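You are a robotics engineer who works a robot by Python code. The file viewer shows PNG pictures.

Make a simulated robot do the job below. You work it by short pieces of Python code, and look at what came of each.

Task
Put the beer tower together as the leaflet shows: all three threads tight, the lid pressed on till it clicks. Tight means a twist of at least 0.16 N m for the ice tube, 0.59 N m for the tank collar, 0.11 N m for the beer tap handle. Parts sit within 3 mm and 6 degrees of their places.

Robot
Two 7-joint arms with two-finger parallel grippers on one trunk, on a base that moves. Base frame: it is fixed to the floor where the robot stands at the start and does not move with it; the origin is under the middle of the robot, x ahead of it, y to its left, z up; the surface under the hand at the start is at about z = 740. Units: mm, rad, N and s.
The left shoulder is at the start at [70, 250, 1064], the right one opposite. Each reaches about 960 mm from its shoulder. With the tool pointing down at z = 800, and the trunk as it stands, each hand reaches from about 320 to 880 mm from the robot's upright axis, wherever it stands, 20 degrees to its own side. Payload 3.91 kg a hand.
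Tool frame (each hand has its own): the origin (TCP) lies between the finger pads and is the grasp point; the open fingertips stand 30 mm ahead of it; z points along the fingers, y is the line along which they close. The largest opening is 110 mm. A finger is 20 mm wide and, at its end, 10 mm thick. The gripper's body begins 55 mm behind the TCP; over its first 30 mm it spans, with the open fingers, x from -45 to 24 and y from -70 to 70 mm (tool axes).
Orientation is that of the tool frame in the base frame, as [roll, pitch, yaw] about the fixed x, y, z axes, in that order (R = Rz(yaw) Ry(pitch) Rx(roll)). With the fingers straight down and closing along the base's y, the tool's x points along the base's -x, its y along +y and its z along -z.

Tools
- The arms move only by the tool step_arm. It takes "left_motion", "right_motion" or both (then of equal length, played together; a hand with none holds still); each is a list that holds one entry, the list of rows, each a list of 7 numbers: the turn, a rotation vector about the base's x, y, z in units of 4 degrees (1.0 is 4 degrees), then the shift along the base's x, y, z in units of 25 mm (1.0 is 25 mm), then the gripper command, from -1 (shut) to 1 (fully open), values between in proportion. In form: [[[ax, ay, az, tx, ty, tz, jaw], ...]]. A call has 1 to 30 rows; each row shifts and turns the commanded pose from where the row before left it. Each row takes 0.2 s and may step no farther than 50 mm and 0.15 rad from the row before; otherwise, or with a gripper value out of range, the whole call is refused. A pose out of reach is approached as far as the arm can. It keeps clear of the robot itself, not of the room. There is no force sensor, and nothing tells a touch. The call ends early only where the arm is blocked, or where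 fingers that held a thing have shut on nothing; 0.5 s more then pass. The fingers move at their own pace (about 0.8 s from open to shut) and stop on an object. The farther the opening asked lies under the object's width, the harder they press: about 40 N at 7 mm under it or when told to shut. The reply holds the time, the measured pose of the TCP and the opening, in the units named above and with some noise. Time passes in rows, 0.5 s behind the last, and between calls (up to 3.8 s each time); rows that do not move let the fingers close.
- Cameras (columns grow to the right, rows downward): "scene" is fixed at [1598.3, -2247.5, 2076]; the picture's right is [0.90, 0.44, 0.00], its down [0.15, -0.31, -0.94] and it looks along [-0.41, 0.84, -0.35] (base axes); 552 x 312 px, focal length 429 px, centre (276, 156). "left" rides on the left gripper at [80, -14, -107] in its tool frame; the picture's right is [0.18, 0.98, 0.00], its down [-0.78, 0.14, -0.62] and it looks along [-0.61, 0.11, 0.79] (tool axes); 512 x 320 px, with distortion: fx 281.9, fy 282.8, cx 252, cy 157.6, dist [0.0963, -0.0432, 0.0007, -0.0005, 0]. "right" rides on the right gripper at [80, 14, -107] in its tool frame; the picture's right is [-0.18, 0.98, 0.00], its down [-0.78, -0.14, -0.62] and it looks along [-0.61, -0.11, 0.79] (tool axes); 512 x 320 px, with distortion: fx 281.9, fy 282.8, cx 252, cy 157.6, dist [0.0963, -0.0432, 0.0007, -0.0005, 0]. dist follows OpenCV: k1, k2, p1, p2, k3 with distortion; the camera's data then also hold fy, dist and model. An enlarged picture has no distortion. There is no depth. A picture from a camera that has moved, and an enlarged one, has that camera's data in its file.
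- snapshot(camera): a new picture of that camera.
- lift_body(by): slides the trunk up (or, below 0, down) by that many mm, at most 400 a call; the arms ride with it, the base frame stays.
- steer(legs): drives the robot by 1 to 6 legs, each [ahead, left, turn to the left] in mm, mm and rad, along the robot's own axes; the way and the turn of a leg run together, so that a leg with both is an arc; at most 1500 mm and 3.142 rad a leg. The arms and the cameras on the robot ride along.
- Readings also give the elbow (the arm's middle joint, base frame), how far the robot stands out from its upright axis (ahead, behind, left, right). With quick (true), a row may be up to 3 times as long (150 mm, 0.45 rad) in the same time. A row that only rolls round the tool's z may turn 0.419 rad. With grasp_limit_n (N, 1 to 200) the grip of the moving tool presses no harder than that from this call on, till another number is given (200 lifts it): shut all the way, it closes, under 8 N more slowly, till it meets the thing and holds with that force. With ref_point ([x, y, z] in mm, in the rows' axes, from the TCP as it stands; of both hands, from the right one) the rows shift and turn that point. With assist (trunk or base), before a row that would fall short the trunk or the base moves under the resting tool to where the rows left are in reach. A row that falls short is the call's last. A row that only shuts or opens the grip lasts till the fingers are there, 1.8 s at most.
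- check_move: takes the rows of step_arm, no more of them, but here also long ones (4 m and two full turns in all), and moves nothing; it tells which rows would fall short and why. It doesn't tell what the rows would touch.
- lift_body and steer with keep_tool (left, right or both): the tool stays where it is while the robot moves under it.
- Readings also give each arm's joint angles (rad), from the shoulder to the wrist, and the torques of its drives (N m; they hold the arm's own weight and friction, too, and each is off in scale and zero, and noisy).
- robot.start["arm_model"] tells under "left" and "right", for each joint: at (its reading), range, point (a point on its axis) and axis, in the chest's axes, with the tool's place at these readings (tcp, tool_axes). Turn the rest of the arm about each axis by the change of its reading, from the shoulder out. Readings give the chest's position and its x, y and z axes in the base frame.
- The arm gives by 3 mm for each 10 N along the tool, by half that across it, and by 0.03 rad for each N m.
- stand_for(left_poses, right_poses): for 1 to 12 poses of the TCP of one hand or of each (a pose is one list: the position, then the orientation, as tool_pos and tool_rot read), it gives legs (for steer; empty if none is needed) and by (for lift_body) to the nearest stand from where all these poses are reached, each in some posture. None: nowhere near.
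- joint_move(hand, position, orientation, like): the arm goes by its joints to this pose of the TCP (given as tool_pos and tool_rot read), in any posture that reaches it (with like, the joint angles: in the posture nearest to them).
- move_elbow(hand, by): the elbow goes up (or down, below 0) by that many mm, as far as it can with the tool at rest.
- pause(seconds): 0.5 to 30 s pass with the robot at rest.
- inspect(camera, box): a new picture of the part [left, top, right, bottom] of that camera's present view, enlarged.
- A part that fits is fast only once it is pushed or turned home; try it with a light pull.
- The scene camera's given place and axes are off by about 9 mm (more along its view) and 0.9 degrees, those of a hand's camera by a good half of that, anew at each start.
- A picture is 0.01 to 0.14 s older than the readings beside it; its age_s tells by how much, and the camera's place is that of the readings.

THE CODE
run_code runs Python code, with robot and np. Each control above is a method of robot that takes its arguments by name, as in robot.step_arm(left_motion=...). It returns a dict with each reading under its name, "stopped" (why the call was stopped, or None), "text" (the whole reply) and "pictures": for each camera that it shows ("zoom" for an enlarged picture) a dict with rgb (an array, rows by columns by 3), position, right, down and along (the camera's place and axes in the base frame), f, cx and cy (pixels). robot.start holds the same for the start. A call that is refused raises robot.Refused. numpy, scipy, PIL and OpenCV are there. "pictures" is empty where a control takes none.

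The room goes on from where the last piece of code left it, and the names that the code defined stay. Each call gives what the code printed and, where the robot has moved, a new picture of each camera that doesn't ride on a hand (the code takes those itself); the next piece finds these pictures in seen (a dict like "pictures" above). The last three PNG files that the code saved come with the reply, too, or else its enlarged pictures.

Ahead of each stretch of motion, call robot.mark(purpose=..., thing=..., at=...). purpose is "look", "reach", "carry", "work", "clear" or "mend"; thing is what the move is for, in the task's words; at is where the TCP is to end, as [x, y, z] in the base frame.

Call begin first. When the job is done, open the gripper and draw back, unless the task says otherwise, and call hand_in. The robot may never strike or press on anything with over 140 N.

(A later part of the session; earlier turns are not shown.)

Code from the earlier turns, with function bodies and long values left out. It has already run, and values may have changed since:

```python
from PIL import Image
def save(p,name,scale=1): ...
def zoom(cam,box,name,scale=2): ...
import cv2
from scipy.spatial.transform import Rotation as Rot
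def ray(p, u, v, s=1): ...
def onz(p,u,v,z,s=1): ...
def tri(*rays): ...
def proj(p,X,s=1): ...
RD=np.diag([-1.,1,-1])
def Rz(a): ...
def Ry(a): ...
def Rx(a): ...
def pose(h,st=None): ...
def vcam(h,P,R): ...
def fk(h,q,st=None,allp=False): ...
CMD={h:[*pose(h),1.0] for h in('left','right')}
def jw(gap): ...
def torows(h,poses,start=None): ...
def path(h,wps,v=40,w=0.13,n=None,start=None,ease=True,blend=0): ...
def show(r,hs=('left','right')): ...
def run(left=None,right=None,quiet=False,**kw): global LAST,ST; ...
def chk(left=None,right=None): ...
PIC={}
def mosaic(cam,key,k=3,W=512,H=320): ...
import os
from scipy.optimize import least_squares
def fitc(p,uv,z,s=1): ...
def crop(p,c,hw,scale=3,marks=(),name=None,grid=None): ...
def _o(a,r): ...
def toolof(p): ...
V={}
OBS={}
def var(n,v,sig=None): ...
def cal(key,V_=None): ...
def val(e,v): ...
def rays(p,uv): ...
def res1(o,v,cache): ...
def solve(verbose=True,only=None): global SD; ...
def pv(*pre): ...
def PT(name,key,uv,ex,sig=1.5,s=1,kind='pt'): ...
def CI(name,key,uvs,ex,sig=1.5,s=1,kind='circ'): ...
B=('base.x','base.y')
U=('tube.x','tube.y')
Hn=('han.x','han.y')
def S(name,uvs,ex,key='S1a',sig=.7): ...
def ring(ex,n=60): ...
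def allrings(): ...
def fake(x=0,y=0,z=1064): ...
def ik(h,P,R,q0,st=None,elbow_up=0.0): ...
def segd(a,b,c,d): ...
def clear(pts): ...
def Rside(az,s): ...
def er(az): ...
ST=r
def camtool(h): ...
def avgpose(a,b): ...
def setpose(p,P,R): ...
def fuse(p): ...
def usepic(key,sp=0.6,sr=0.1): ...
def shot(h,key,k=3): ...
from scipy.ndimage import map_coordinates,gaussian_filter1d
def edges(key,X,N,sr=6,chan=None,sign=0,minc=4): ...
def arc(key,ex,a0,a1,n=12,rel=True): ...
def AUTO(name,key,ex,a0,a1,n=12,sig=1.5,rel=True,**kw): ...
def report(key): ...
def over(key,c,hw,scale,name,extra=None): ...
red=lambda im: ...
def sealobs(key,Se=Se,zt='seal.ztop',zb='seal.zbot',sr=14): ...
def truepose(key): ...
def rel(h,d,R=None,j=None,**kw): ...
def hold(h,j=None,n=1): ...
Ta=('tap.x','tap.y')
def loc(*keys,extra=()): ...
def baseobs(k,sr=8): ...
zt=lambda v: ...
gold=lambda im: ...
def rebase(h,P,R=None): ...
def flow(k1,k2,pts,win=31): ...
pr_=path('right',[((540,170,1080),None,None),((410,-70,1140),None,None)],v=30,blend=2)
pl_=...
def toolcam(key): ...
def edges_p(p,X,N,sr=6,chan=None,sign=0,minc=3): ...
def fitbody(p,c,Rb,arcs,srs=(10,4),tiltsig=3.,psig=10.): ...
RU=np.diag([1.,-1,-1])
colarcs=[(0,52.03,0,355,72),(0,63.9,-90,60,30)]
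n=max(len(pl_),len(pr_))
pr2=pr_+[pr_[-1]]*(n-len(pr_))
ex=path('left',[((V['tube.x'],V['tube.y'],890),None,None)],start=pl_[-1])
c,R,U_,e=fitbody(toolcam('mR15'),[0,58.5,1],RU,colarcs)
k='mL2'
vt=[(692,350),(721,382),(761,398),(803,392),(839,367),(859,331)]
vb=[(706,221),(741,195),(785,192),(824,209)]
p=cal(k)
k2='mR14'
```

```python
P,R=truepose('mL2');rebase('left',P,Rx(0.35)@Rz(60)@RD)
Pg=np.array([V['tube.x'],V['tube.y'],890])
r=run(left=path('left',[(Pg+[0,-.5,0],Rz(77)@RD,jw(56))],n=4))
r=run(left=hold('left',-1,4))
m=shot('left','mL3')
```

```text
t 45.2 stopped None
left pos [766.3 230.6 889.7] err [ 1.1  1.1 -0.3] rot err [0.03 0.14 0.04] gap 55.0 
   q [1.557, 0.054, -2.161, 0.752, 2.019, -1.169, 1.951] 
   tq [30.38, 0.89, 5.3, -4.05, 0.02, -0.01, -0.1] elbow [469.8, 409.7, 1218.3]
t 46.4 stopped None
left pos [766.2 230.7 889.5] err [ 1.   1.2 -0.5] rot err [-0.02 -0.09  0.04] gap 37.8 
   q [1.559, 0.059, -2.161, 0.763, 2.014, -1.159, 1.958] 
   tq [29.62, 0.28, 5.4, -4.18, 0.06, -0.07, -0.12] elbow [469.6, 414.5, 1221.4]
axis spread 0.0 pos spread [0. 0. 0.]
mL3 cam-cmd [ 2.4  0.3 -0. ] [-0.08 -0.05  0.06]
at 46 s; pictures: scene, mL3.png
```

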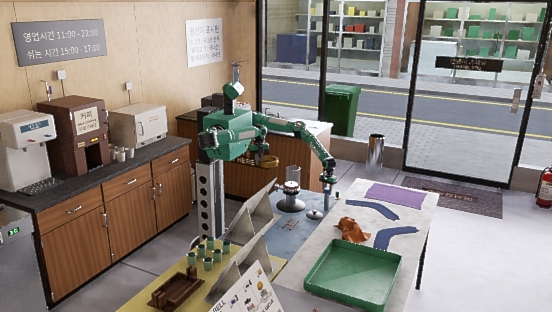

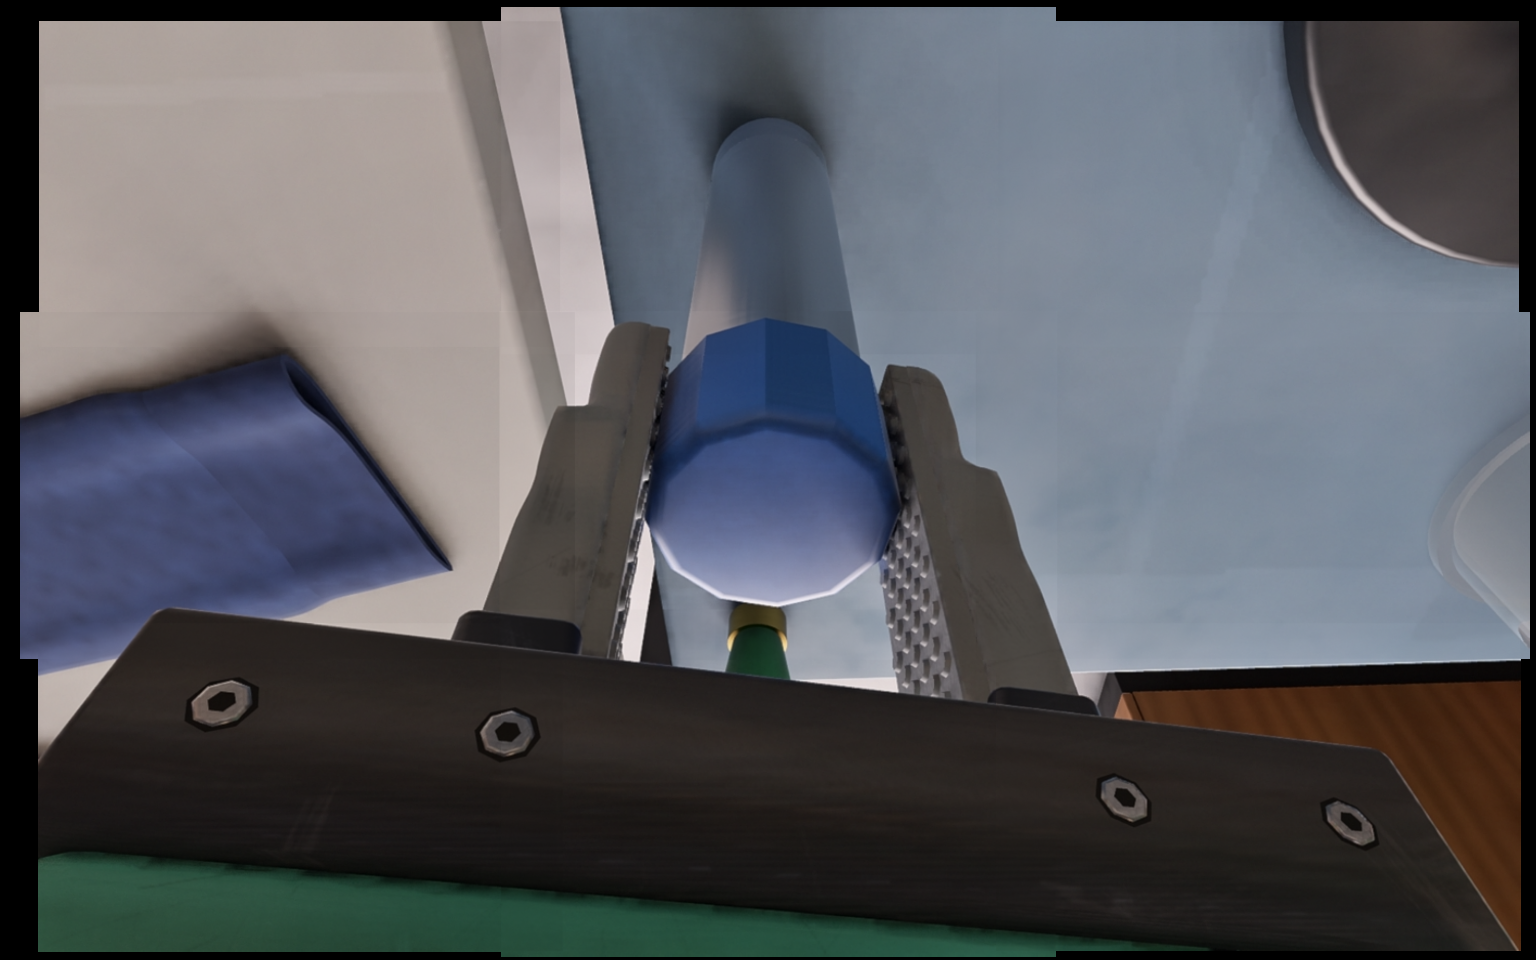

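```python
def AX(z): return np.array([V['base.x'],V['base.y'],z])
pp=path('left',[((760,228,960),None,None),((660,195,1095),Rz(105)@RD,None),(AX(1100),Rz(125)@RD,None),(AX(1078),None,None)],v=32,blend=1.2)
pp=[[CMD['left'][0]+[0,0,5],CMD['left'][1],-1]]+pp
r=chk(left=pp)
if 'every row is in reach' in r['text']:
    robot.mark(purpose="carry",thing="ice tube",at=AX(1064).round().tolist())
    r=run(left=pp);m=shot('left','mL4')
    PIC['S2']=robot.inspect(camera='scene',box=[262,162,354,214])['pictures']['zoom'];PIC['S2']['cam']='scene'
    crop(PIC['S2'],(176,90),(90,80),6,[],'a.png',10)
```

```text
every row is in reach
t 50.0 stopped None
left pos [ 532.1  164.2 1080.7] err [-0.7  0.7  2.7] rot err [-0.28  0.2  -0.18] gap 37.8 
   q [2.428, -0.084, -2.557, 1.768, 2.691, -0.766, 3.018] 
   tq [21.85, 5.91, 3.41, -6.88, -0.1, 0.07, -0.01] elbow [341.7, 360.8, 1526.0]
axis spread 1.1102230246251565e-16 pos spread [0. 0. 0.]
mL4 cam-cmd [1.8 0.4 2.8] [-0.21  0.33 -0.23]
at 50 s; pictures: scene, mL4.png, a.png
```

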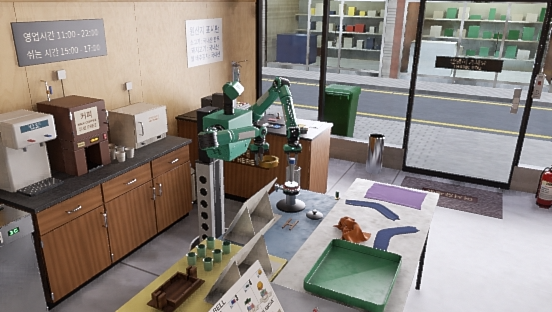

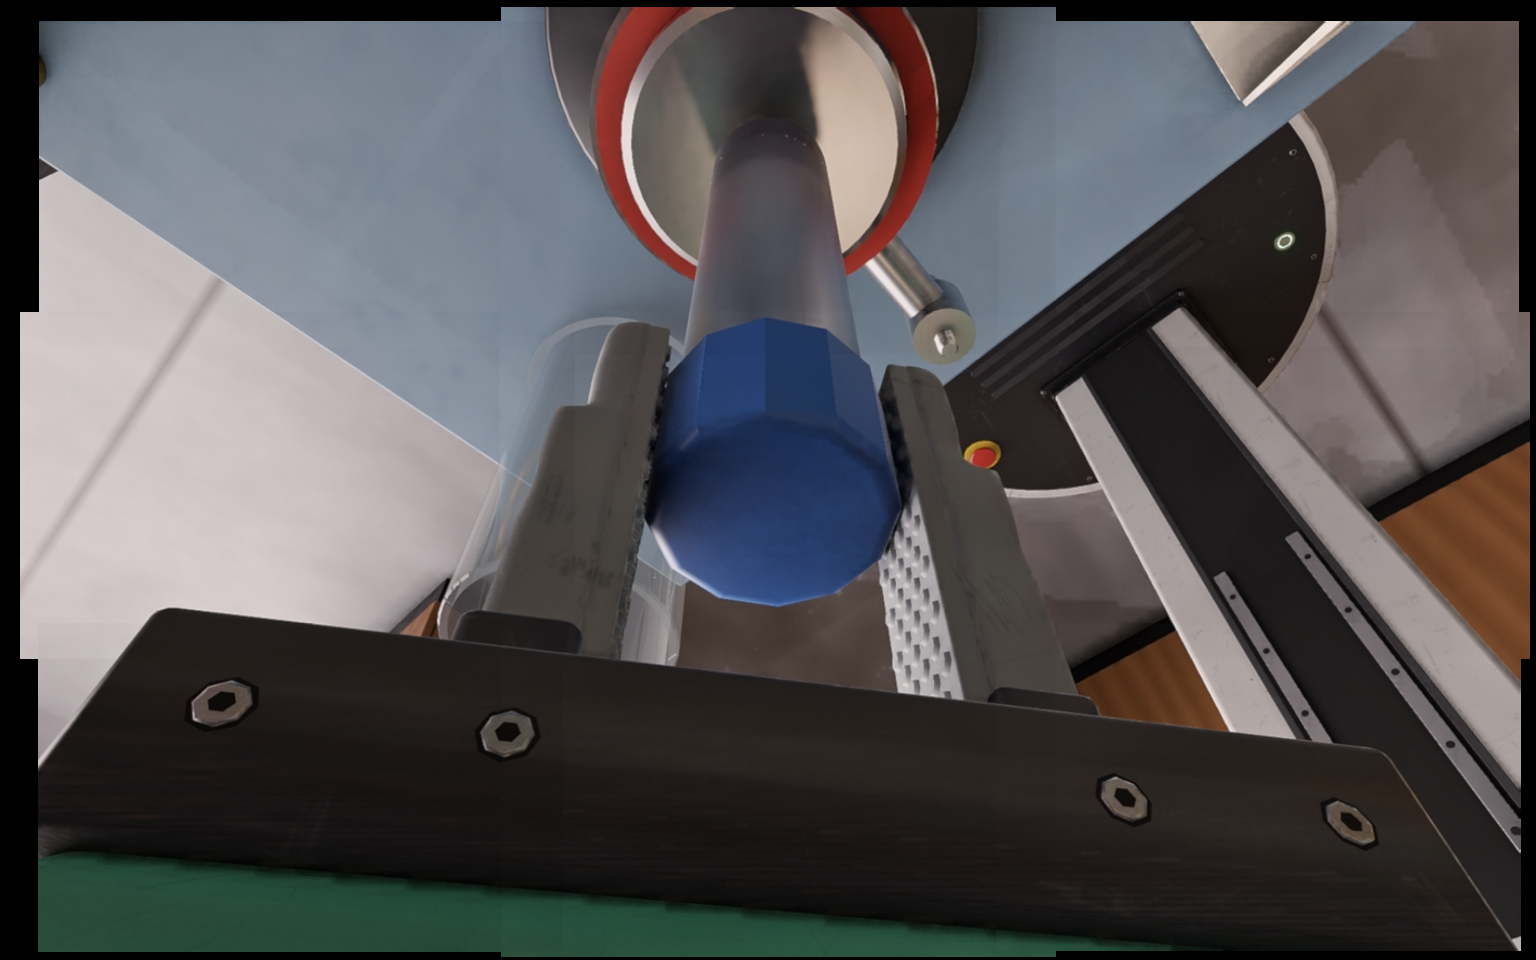

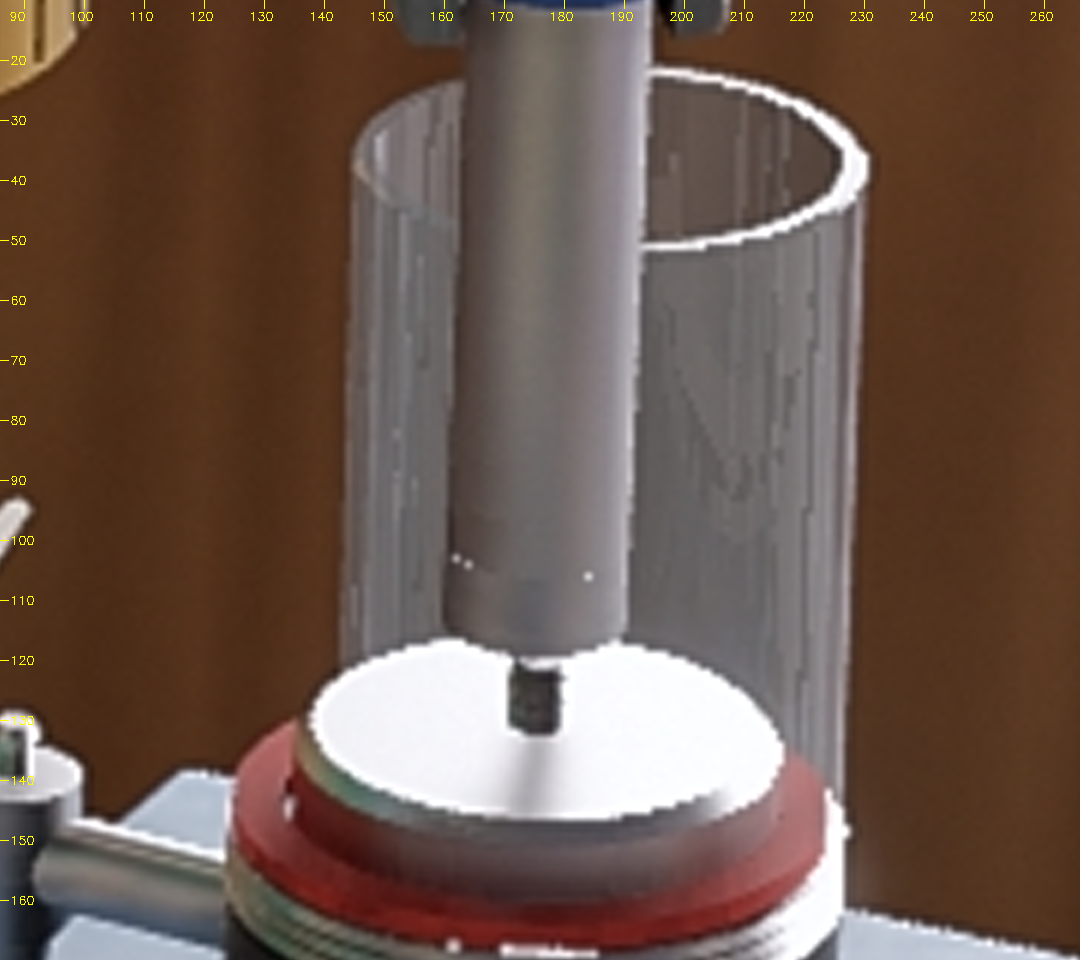

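```python
k='mL4';usepic(k)
AUTO('spt',k,B+('base.zs','base.rs2'),-140,140,28,sr=5);AUTO('ttop',k,Ta+('tap.ztop','tap.r'),60,300,10,sr=6)
PT('tstud',k,(948,348),('tap.x','tap.y','tap.zstud'))
solve(False);AUTO('spt',k,B+('base.zs','base.rs2'),-140,140,28,sr=2.5);solve(False);report(k);pv('left','base','tap',k)
P,R=truepose(k);print(P,Rot.from_matrix(R@CMD['left'][1].T).as_rotvec(degrees=True))
p=toolcam('mL3');a=np.radians(np.linspace(-75,60,14));e=np.c_[np.cos(a),np.sin(a),0*a]
uv=edges_p(p,e*17.3+[0,0,149.7],(e,np.c_[-np.sin(a),np.cos(a),0*a]),7,minc=1.5);cb=fitc(p,uv,149.7);print('bottom in tool',cb)
vb=[(708,334),(767,318),(826,329),(869,365)];vt=[(647,520),(670,566),(718,596),(777,606),(835,592),(880,558),(900,510)]
print('cap bottom',fitc(p,vb,889.8-868.8),'cap top',fitc(p,vt,889.8-894.8))
print('bottom world',P+R@[cb[0][0],cb[0][1],149.7],AX(0))
crop(PIC['mL3'],(770,170),(100,80),4,[(uv,(255,255,0))],'a.png');over(k,(770,190),(240,190),2.5,'o.png');
```

```text
{'spt': 0.2, 'ttop': 0.5, 'tstud': 0.8}
left.t0=-1.23(0.23) left.r0=0.25(0.09) left.t1=-3.24(0.38) left.r1=0.08(0.08) left.t2=2.72(0.66) left.r2=0.04(0.07) left.f=-0.06(0.17)
base.x=532.90(0.30) base.y=163.72(0.34) base.zstud=922.25(0.76) base.rp=99.28(0.25) base.zp=752.10(1.02) base.rc=33.58(0.57) base.rh=57.59(0.31) base.zh0=848.31(1.09) base.zh1=875.79(1.10) base.zsh=889.01(0.92) base.rs=45.38(0.28) base.rs2=42.00(0.10) base.zs=908.86(0.70) base.rsh=57.85(0.24)
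tap.x=421.31(0.41) tap.y=170.68(0.42) tap.zstud=883.45(0.85) tap.ztop=872.94(0.81) tap.r=12.98(0.12)
mL4.t0=0.52(0.44) mL4.r0=-0.02(0.08) mL4.t1=0.07(0.49) mL4.r1=0.06(0.08) mL4.t2=-0.10(0.50) mL4.r2=0.04(0.09)
[ 532.853  163.619 1080.913] [-0.286  0.327 -0.199]
bottom in tool (array([ 0.8, -0.2, 16.2]), np.float64(0.77))
cap bottom (array([-0.1,  0.1, 19.7]), np.float64(0.05)) cap top (array([-0.5,  0.3, 19.1]), np.float64(0.16))
bottom world [532.618 162.33  931.216] [532.898 163.723   0.   ]
at 50 s; pictures: a.png, o.png
```

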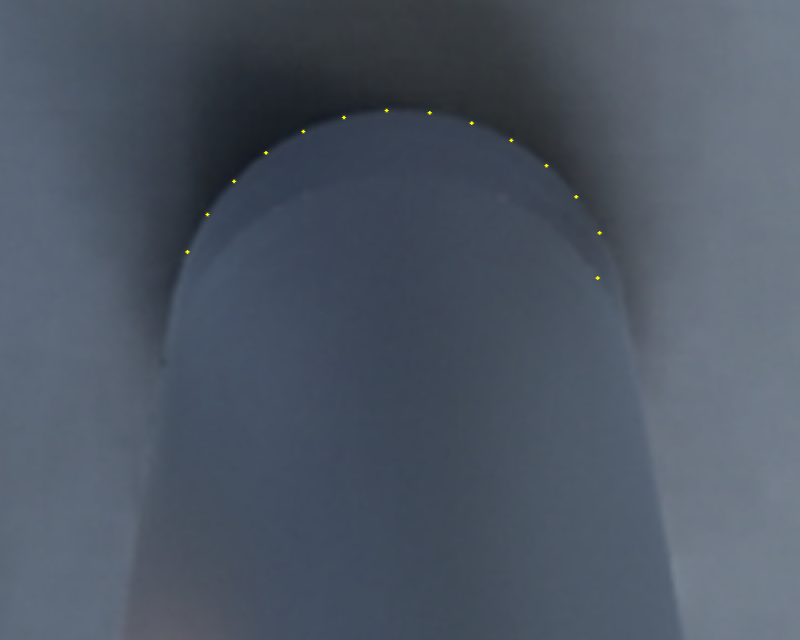

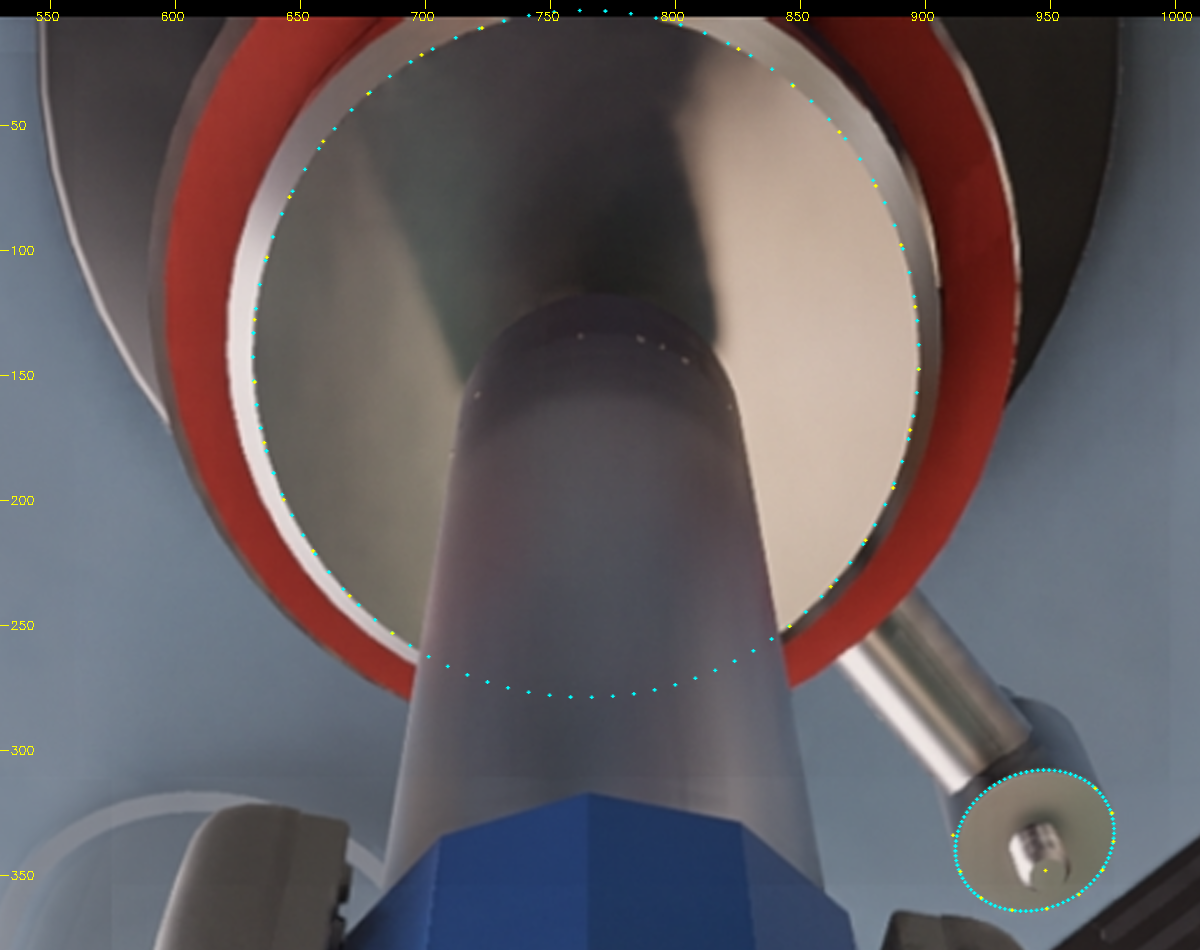

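```python
def drop(key):
    for n in [n for n in OBS if n.endswith('@'+key)]: OBS.pop(n)
    for n in [n for n in V if n.startswith(key+'.')]: V.pop(n)
def loc(*keys):
    global OBS
    full=OBS;OBS={n:o for n,o in full.items() if o[1] in keys};pre=tuple(k+'.' for k in keys)
    try: solve(False,only=lambda n:n.startswith(pre))
    finally: OBS=full
def sshot(key,box=[262,162,354,214]):
    PIC[key]=robot.inspect(camera='scene',box=box)['pictures']['zoom'];PIC[key]['cam']='scene';return PIC[key]
def tubelook(k):
    m=shot('left',k);os.remove(k+'.png');usepic(k)
    AUTO('spt',k,B+('base.zs','base.rs2'),-140,140,28,sr=5);loc(k);AUTO('spt',k,B+('base.zs','base.rs2'),-140,140,40,sr=2.5);loc(k);report(k)
    P,R=truepose(k);print('tcp',P,'foot',P+R@[0,-.1,149.7]);drop(k)
    s=sshot('S'+k)
    a=crop(m,(770,330),(300,330),1,[]);b=crop(s,(155,110),(90,66),5,[],grid=10);Image.fromarray(np.hstack([a,b])).save('o.png')
r=run(left=rel('left',(0.1,0.1,-15),R=Rx(.2)@Ry(-.2)@CMD['left'][1],n=5))
tubelook('mL5')
```

```text
t 50.8 stopped None
left pos [ 533.7  162.8 1073.9] err [ 0.8 -0.8 10.9] rot err [-0.35  0.62 -0.75] gap 37.8 
   q [2.414, -0.087, -2.559, 1.766, 2.683, -0.759, 3.014] 
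   tq [21.32, 6.09, 2.93, -7.38, -0.07, 0.1, -0.02] elbow [344.2, 362.6, 1520.6]
axis spread 1.1102230246251565e-16 pos spread [0. 0. 0.]
mL5 cam-cmd [ 1.9 -1.  11.8] [-0.38  0.56 -0.88]
{'spt': 0.2}
tcp [ 533.313  162.653 1074.577] foot [532.121 162.281 924.882]
at 51 s; pictures: scene, o.png
```

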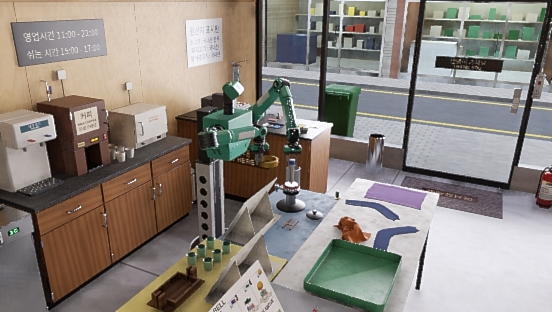

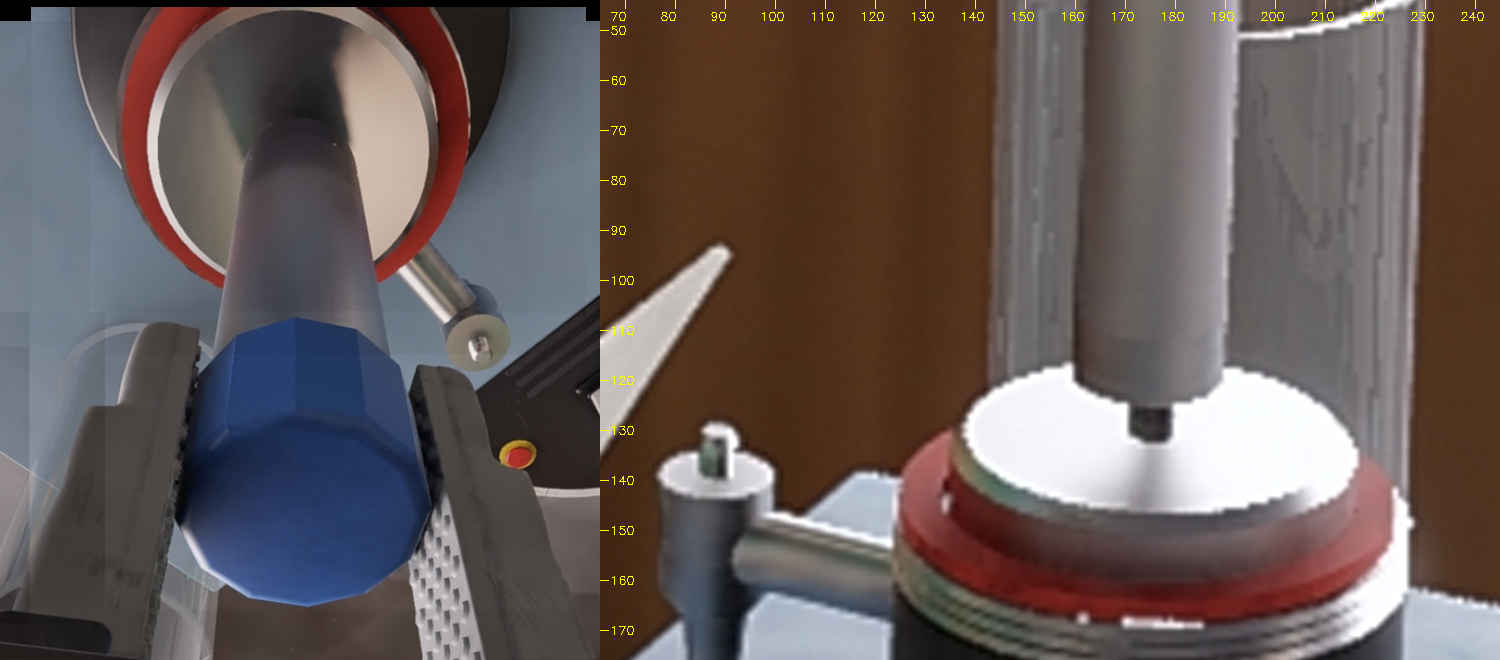

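```python
print(LAST['text']);print([k for k in LAST.keys()])
```

```text
time: 50.8
left_tool_pos: [533.7, 162.8, 1073.9]
left_tool_rot: [3.134, 0.002, -0.973]
left_finger_gap: 37.8
left_joint angles: [2.414, -0.087, -2.559, 1.766, 2.683, -0.759, 3.014]
left_joint torques: [21.32, 6.09, 2.93, -7.38, -0.07, 0.1, -0.02]
left_elbow: [344.2, 362.6, 1520.6]
left hand out of reach, approached as far as the arm can: row 3 (row 3: joint 3, 7 at its end (1 is at the shoulder); short by 6.0 mm and 0.017 rad)
right_tool_pos: [414.2, -71.0, 1139.2]
right_tool_rot: [3.138, -0.001, 2.358]
right_finger_gap: 15.1
right_joint angles: [2.089, 0.991, -1.852, 2.304, -1.262, 1.503, -1.093]
right_joint torques: [15.0, -5.16, 7.33, -3.1, -0.06, -0.13, -0.01]
right_elbow: [278.8, -416.8, 1349.8]
left joints allow a turn about the tool's z of: [6.283, 0.0]
trunk travel left (down, up): [-671.0, 269.0]
robot x, y, heading: [2.5, 156.3, 0.003]
stands out: [616.0, 290.0, 313.0, 651.0]
chest position: [4.5, 155.0, 1236.2]
chest axes: [[1.0, 0.0029, -0.0038], [-0.0029, 1.0, 0.0015], [0.0038, -0.0015, 1.0]]
['stopped', 'text', 'time', 'left_tool_pos', 'left_tool_rot', 'left_finger_gap', 'left_joint angles', 'left_joint torques', 'left_elbow', 'left hand out of reach, approached as far as the arm can', 'right_tool_pos', 'right_tool_rot', 'right_finger_gap', 'right_joint angles', 'right_joint torques', 'right_elbow', "left joints allow a turn about the tool's z of", 'trunk travel left (down, up)', 'robot x, y, heading', 'stands out', 'chest position', 'chest axes', 'pictures']
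at 51 s; pictures: none, as the robot has not moved
```

```python
def run(left=None,right=None,quiet=False,**kw):
    global ST,LAST,OK
    hs={h:p for h,p in(('left',left),('right',right)) if p}
    n=max(len(p) for p in hs.values());OK=True
    for h in hs: hs[h]=list(hs[h])+[hs[h][-1]]*(n-len(hs[h]))
    for k in range(0,n,30):
        a={h+'_motion':[torows(h,p[k:k+30])] for h,p in hs.items()}
        r=robot.step_arm(**a,**kw);ST=r;LAST=r
        for h,p in hs.items(): CMD[h]=[np.array(x) if i<2 else x for i,x in enumerate(p[k:k+30][-1])]
        if r['stopped'] or 'out of reach' in r['text']:
            OK=False;print(r['text'])
            for h in hs: CMD[h][0],CMD[h][1]=pose(h)
            raise RuntimeError('move ended early')
    if not quiet: show(r,list(hs))
    return r
rebase('left',[533.3,162.65,1074.6],toolof(PIC['mL5'])[1])
r=run(left=path('left',[(AX(1073.3),Rz(114)@RD,None)],n=2))
tubelook('mL6')
```

```text
t 51.6 stopped None
left pos [ 532.1  163.7 1072. ] err [-0.8 -0.  -1.3] rot err [-0.24  0.12  0.17] gap 37.8 
   q [2.361, -0.014, -2.482, 1.77, 2.515, -0.803, 2.965] 
   tq [22.5, 5.01, 4.62, -6.32, 0.15, 0.06, -0.07] elbow [361.3, 389.5, 1507.0]
axis spread 2.220446049250313e-16 pos spread [0. 0. 0.]
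mL6 cam-cmd [ 0.9  0.4 -2.6] [-0.2   0.12  0.11]
{'spt': 0.2}
tcp [ 532.959  163.81  1071.686] foot [532.711 163.275 921.987]
at 52 s; pictures: scene, o.png
```

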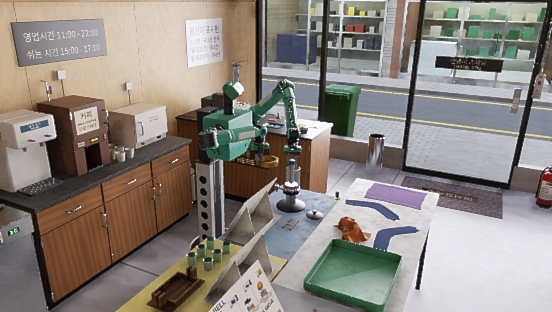

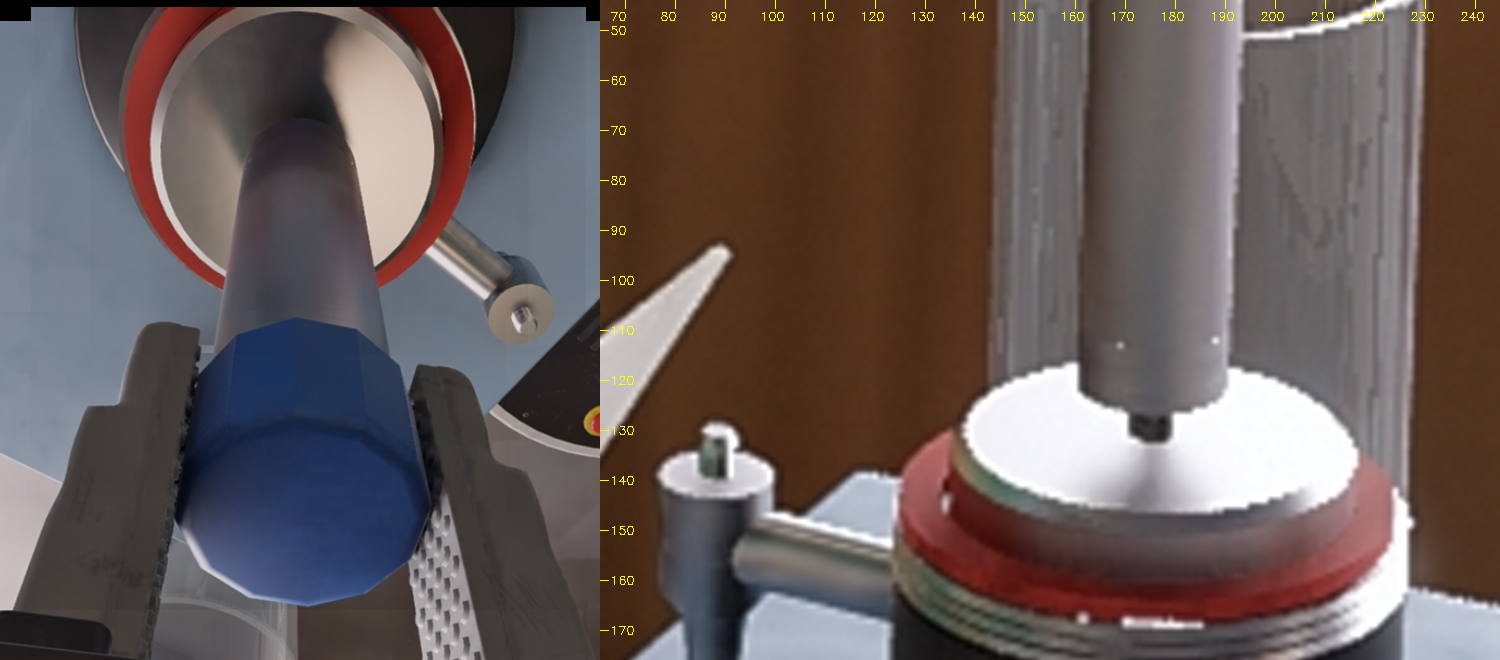

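```python
CMD['left'][0]=AX(1071.7)
r=run(left=path('left',[(AX(1063.7),Rz(110)@RD,None)],n=4,ease=False))
tubelook('mL7')
```

```text
t 52.8 stopped None
left pos [ 532.5  164.7 1064.1] err [-0.4  1.   0.4] rot err [-0.29 -0.2   0.04] gap 37.8 
   q [2.344, -0.007, -2.475, 1.775, 2.484, -0.794, 2.916] 
   tq [21.21, 5.29, 4.09, -5.4, 0.08, -0.33, -0.13] elbow [366.5, 392.0, 1501.0]
axis spread 1.1102230246251565e-16 pos spread [0. 0. 0.]
mL7 cam-cmd [ 1.4 -0.3  1.7] [-0.34 -0.04 -0.03]
{'spt': 0.2}
tcp [ 532.861  164.063 1064.984] foot [533.133 163.281 915.286]
at 53 s; pictures: scene, o.png
```

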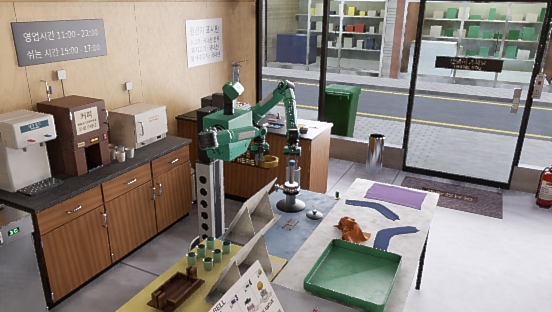

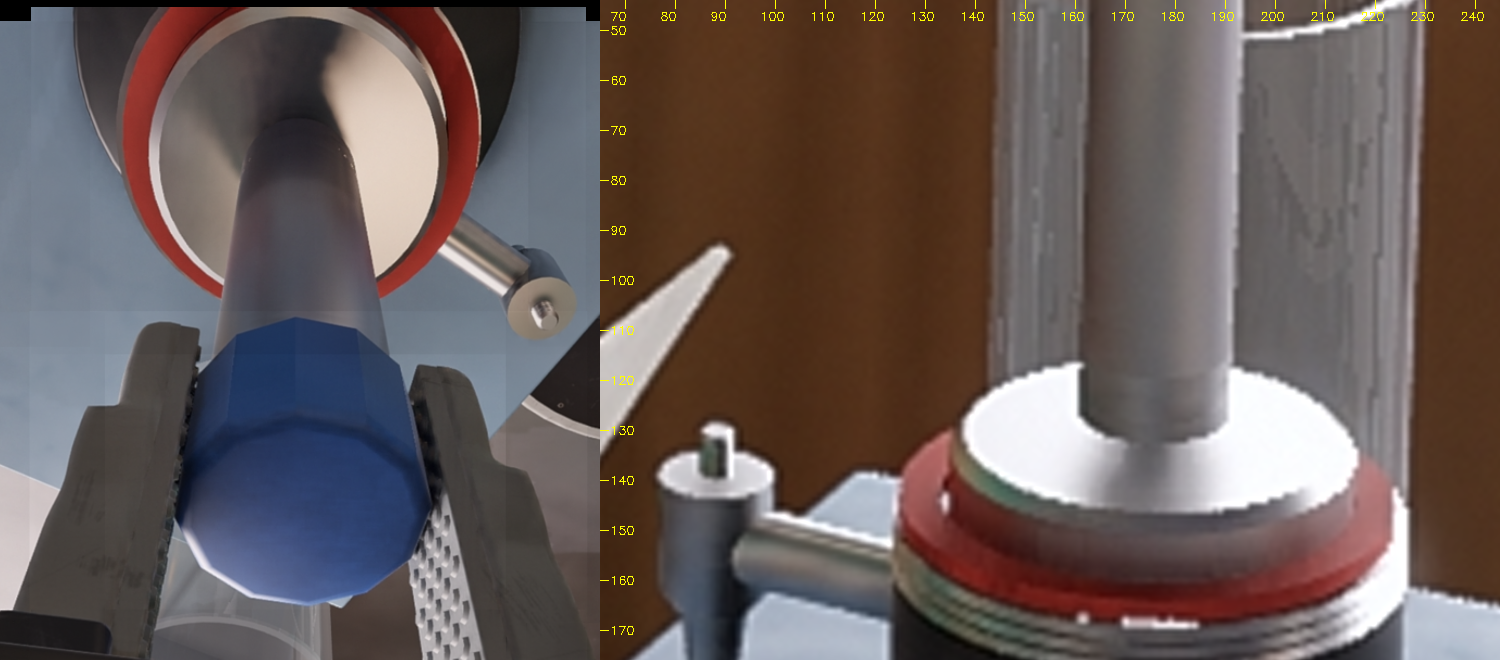

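```python
r=run(left=path('left',[(AX(1058.7),Rz(108)@RD,None)],n=3,ease=False))
tubelook('mL8');print(ST.get("left joints allow a turn about the tool's z of"))
```

```text
t 53.5 stopped None
left pos [ 532.5  164.7 1064.1] err [-0.4  1.   5.4] rot err [-0.23 -0.05  0.38] gap 37.8 
   q [2.335, -0.002, -2.471, 1.772, 2.473, -0.799, 2.892] 
   tq [15.86, 3.44, 2.36, -3.88, 0.08, -0.05, -0.05] elbow [370.9, 398.0, 1499.2]
axis spread 1.1102230246251565e-16 pos spread [0. 0. 0.]
mL8 cam-cmd [ 1.1 -0.1  5.9] [-0.19  0.01  0.39]
{'spt': 0.2}
tcp [ 533.013  163.854 1064.688] foot [533.083 163.293 914.989]
[6.283, -0.175]
at 54 s; pictures: scene, o.png
```

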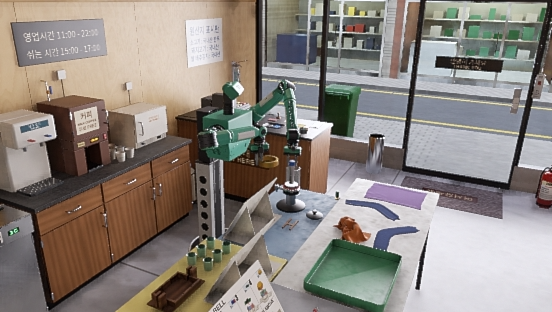

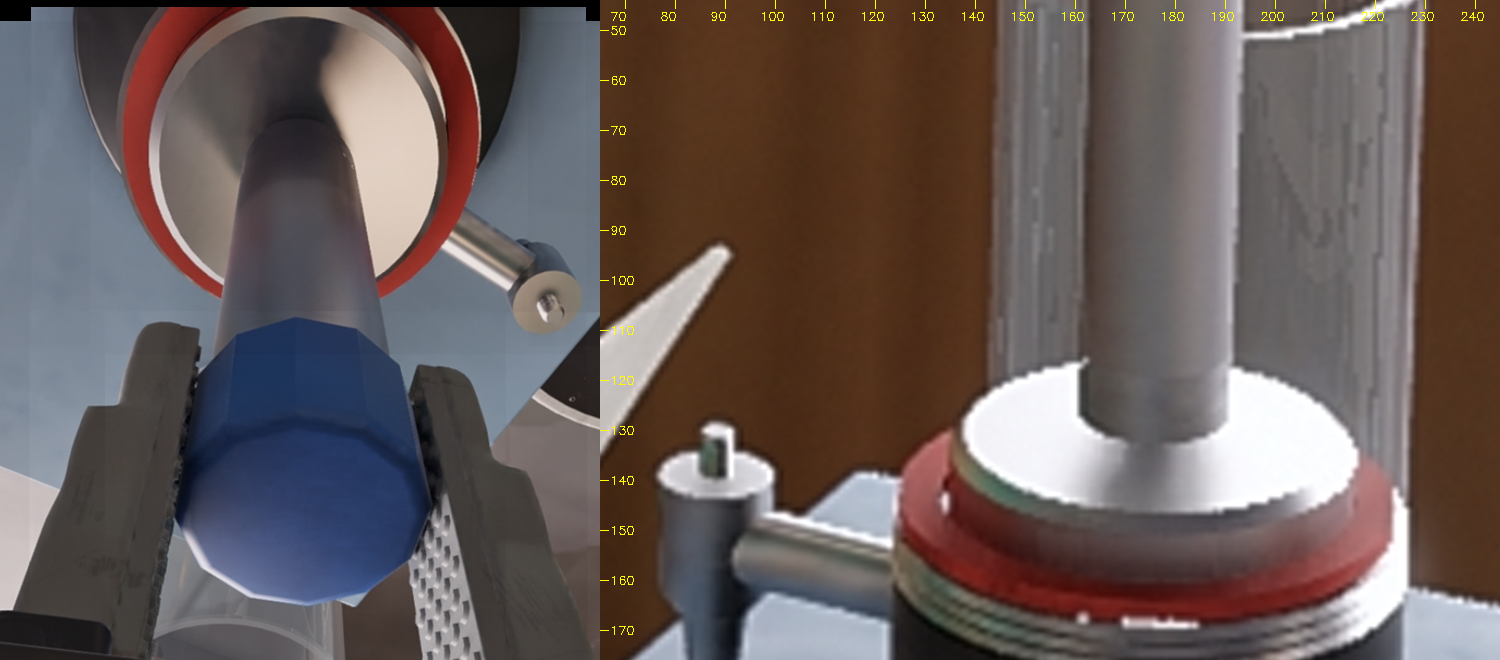

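```python
robot.mark(purpose="work",thing="ice tube",at=AX(1059).round().tolist())
def spin(h,deg,step=20,j=None,start=None):
    P,R,j0=start or CMD[h];n=int(np.ceil(abs(deg)/step));return [[P.copy(),Rz(deg*(i+1)/n)@R,j0 if j is None else j] for i in range(n)]
s0=[AX(1060.7),Rz(102)@RD,-1]
r=run(left=[s0]+spin('left',-174,start=s0))
tubelook('mL9');print(ST.get("left joints allow a turn about the tool's z of"))
```

```text
t 56.1 stopped None
left pos [ 532.7  162.8 1064.1] err [-0.2 -0.9  3.4] rot err [-0.03 -0.1   0.52] gap 37.8 
   q [1.943, 0.29, -1.962, 1.77, 1.878, -1.241, 0.106] 
   tq [19.88, 1.62, 6.12, -1.4, 0.29, -0.82, -0.1] elbow [431.8, 506.4, 1369.9]
axis spread 1.1102230246251565e-16 pos spread [0. 0. 0.]
mL9 cam-cmd [ 1.7 -1.5  3.3] [-0.   -0.03  0.41]
{'spt': 0.2}
tcp [ 533.037  163.587 1064.19 ] foot [532.971 163.775 914.49 ]
[3.142, -3.316]
at 56 s; pictures: scene, o.png
```

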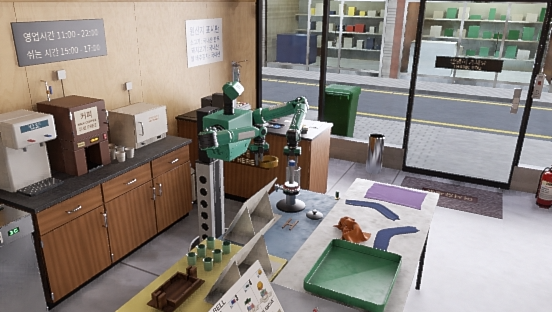

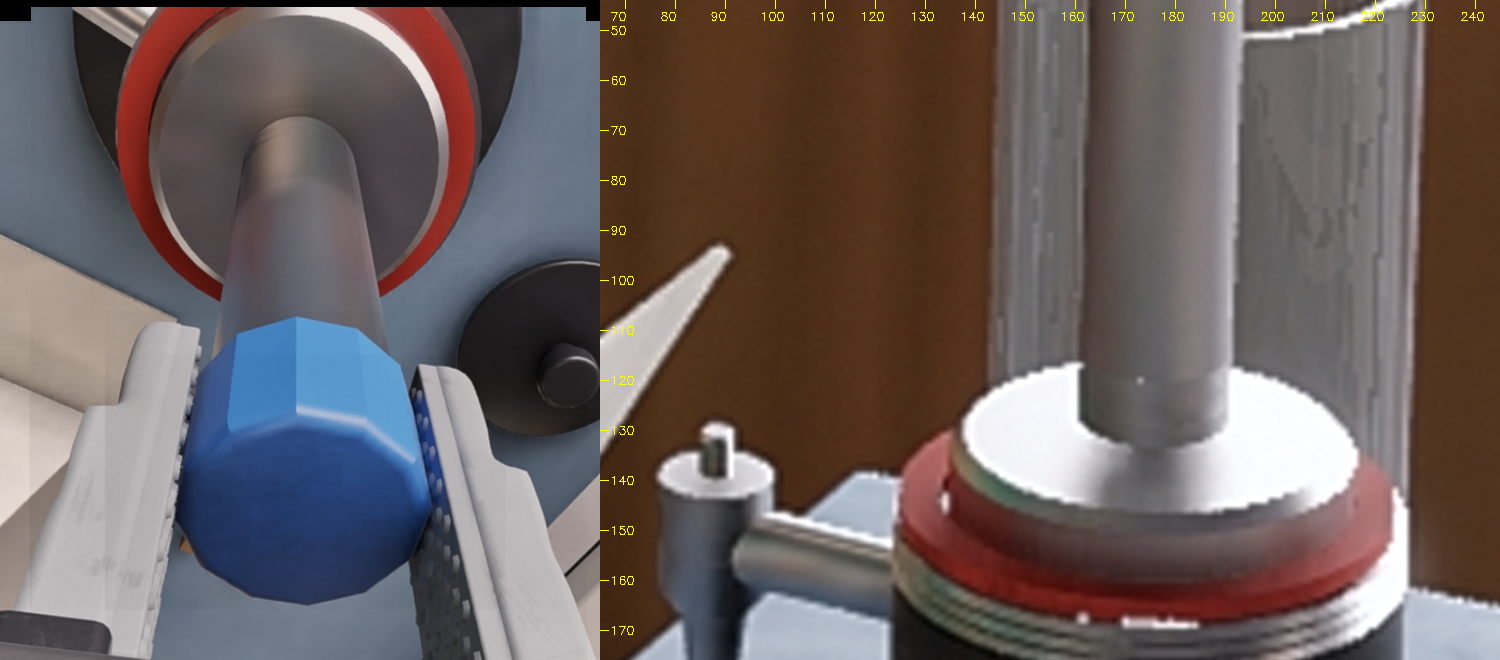

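```python
def footy(key):
    im=PIC[key]['rgb'].astype(float).mean(2);out=[]
    for x in(163,164,165,166,167,184,185,186,187,188):
        col=im[121:141,x];g=gaussian_filter1d(np.interp(np.arange(0,19,.1),np.arange(20),col),8,order=1);out.append(121+g.argmax()*.1)
    return np.mean(out).round(2)
print([footy(k) for k in('SmL6','SmL7','SmL8','SmL9')])
r=run(left=spin('left',-85,step=17),grasp_limit_n=12)
tubelook('mL10');print(footy('SmL10'),ST.get("left joints allow a turn about the tool's z of"),ST['right_finger_gap'])
```

```text
[np.float64(124.91), np.float64(130.76), np.float64(130.79), np.float64(131.44)]
t 57.5 stopped None
left pos [ 532.2  163.8 1063.4] err [-0.7  0.1  2.7] rot err [-0.06 -0.09  0.43] gap 38.2 
   q [1.841, 0.325, -1.841, 1.775, 1.787, -1.344, -1.346] 
   tq [21.38, 1.86, 7.28, -1.27, 0.31, -0.71, -0.15] elbow [440.3, 519.2, 1332.0]
axis spread 1.1102230246251565e-16 pos spread [0. 0. 0.]
mL10 cam-cmd [ 0.5 -1.6  2.5] [-0.1   0.04  0.37]
{'spt': 0.2}
tcp [ 532.828  163.605 1063.579] foot [532.831 163.621 913.879]
131.82 [1.571, -4.887] 15.1
at 58 s; pictures: scene, o.png
```

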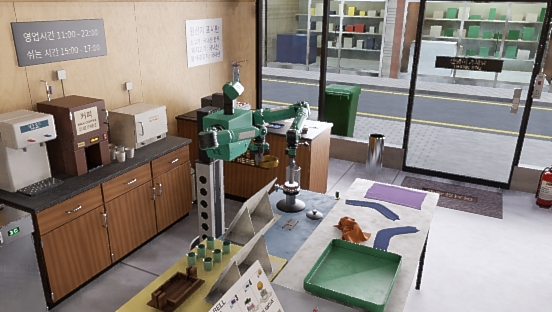

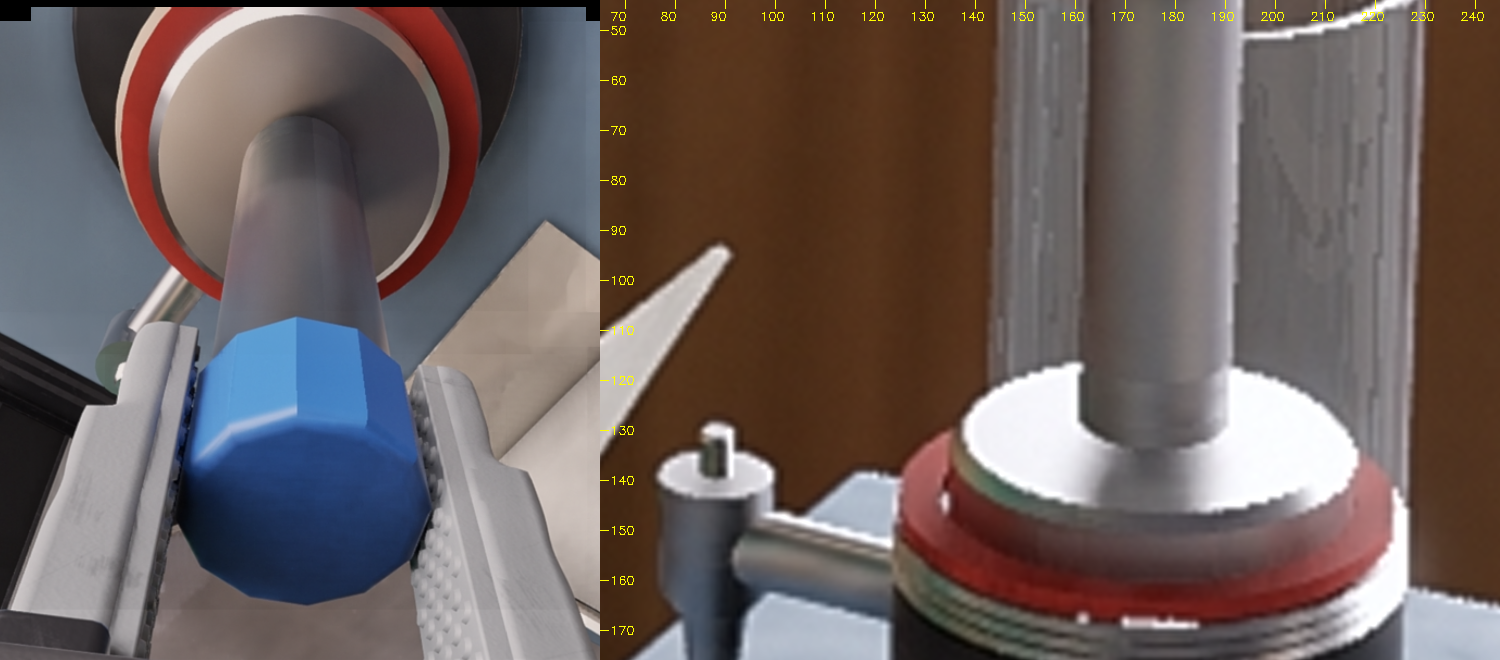

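```python
r=run(left=spin('left',-85,step=21.5))
tubelook('mL11');print(footy('SmL11'),ST.get("left joints allow a turn about the tool's z of"),ST['right_finger_gap'])
```

```text
t 58.7 stopped None
left pos [ 531.2  164.5 1062.5] err [-1.7  0.8  1.8] rot err [-0.17  0.08  0.24] gap 38.2 
   q [1.77, 0.342, -1.756, 1.772, 1.731, -1.415, -2.82] 
   tq [21.94, 1.29, 8.01, -1.39, -0.08, -0.19, -0.08] elbow [444.4, 525.3, 1307.1]
axis spread 1.1102230246251565e-16 pos spread [0. 0. 0.]
mL11 cam-cmd [0.8 0.9 3. ] [-0.12  0.26  0.19]
{'spt': 0.2}
tcp [ 532.798  164.05  1063.111] foot [532.546 163.595 913.412]
132.25 [0.175, -6.283] 15.1
at 59 s; pictures: scene, o.png
```

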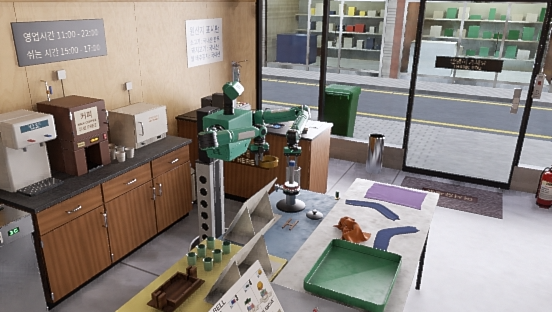

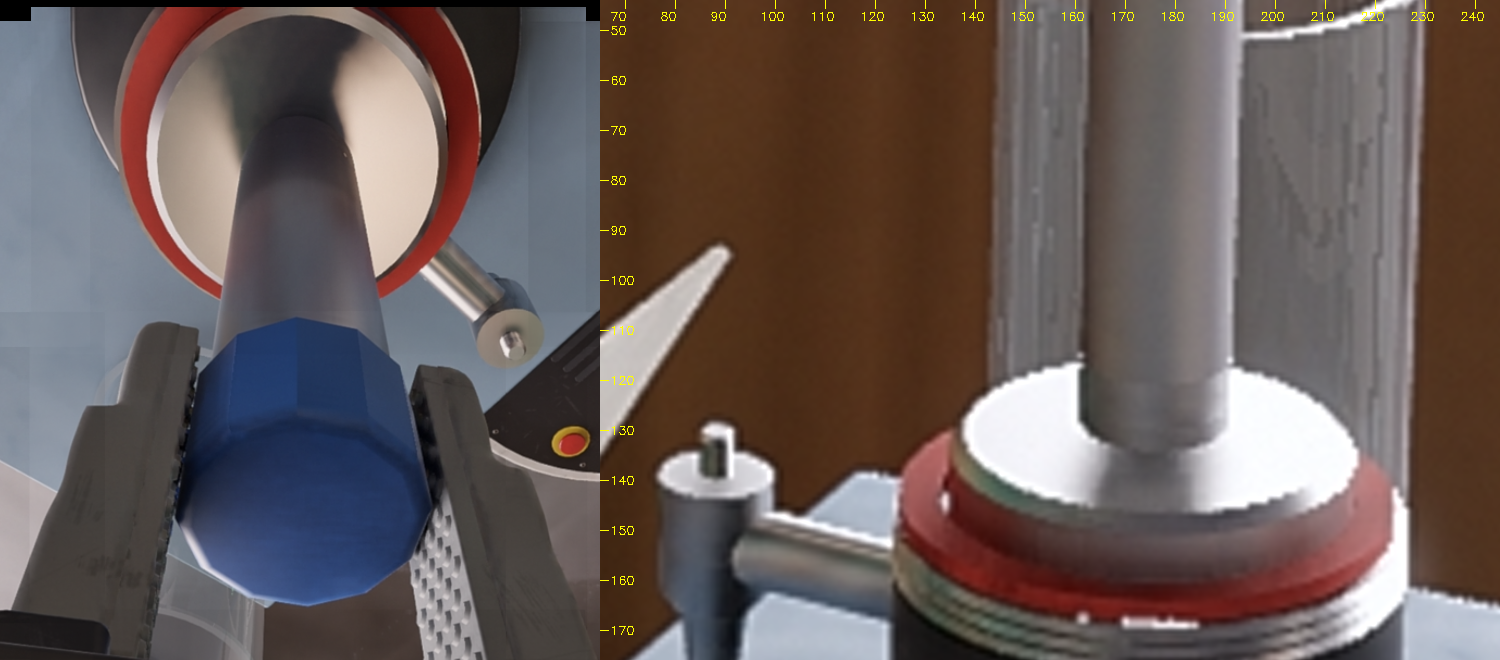

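```python
def regrip(h,back,gap,dz=0,lim=12):
    o=hold(h,jw(gap),1);s=spin(h,back,step=23.6,start=o[0]);e=s[-1]
    run(**{h:o+s+[[e[0]+[0,0,dz],e[1],-1]]*5},quiet=True,grasp_limit_n=lim);print('regrip gap',ST[h+'_finger_gap'],'q7',ST[h+'_joint angles'][6],'tq7',ST[h+'_joint torques'][6])
def turn(h,deg,step=21):
    run(**{h:spin(h,deg,step)},quiet=True);e=np.degrees(Rot.from_matrix(pose(h)[1]@CMD[h][1].T).as_rotvec())
    print('turn',deg,'tq7',ST[h+'_joint torques'][6],'lag',e[2].round(2),'q7',ST[h+'_joint angles'][6],'gap',ST[h+'_finger_gap']);return ST[h+'_joint torques'][6]
regrip('left',330,54)
for d in(-168,-168):
    if turn('left',d)<-0.25: break
tubelook('mL12');print(footy('SmL12'),ST.get("left joints allow a turn about the tool's z of"),ST['right_finger_gap'])
```

```text
regrip gap 38.2 q7 2.719 tq7 -0.05
turn -168 tq7 -0.13 lag 0.09 q7 -0.024 gap 38.2
turn -168 tq7 -0.14 lag -0.24 q7 -2.932 gap 38.3
axis spread 1.1102230246251565e-16 pos spread [0. 0. 0.]
mL12 cam-cmd [ 2.4 -0.9  0.4] [-0.11 -0.13 -0.35]
{'spt': 0.2}
tcp [ 533.371  163.171 1060.776] foot [533.504 162.681 911.077]
134.29 [0.0, -6.283] 15.1
at 69 s; pictures: scene, o.png
```

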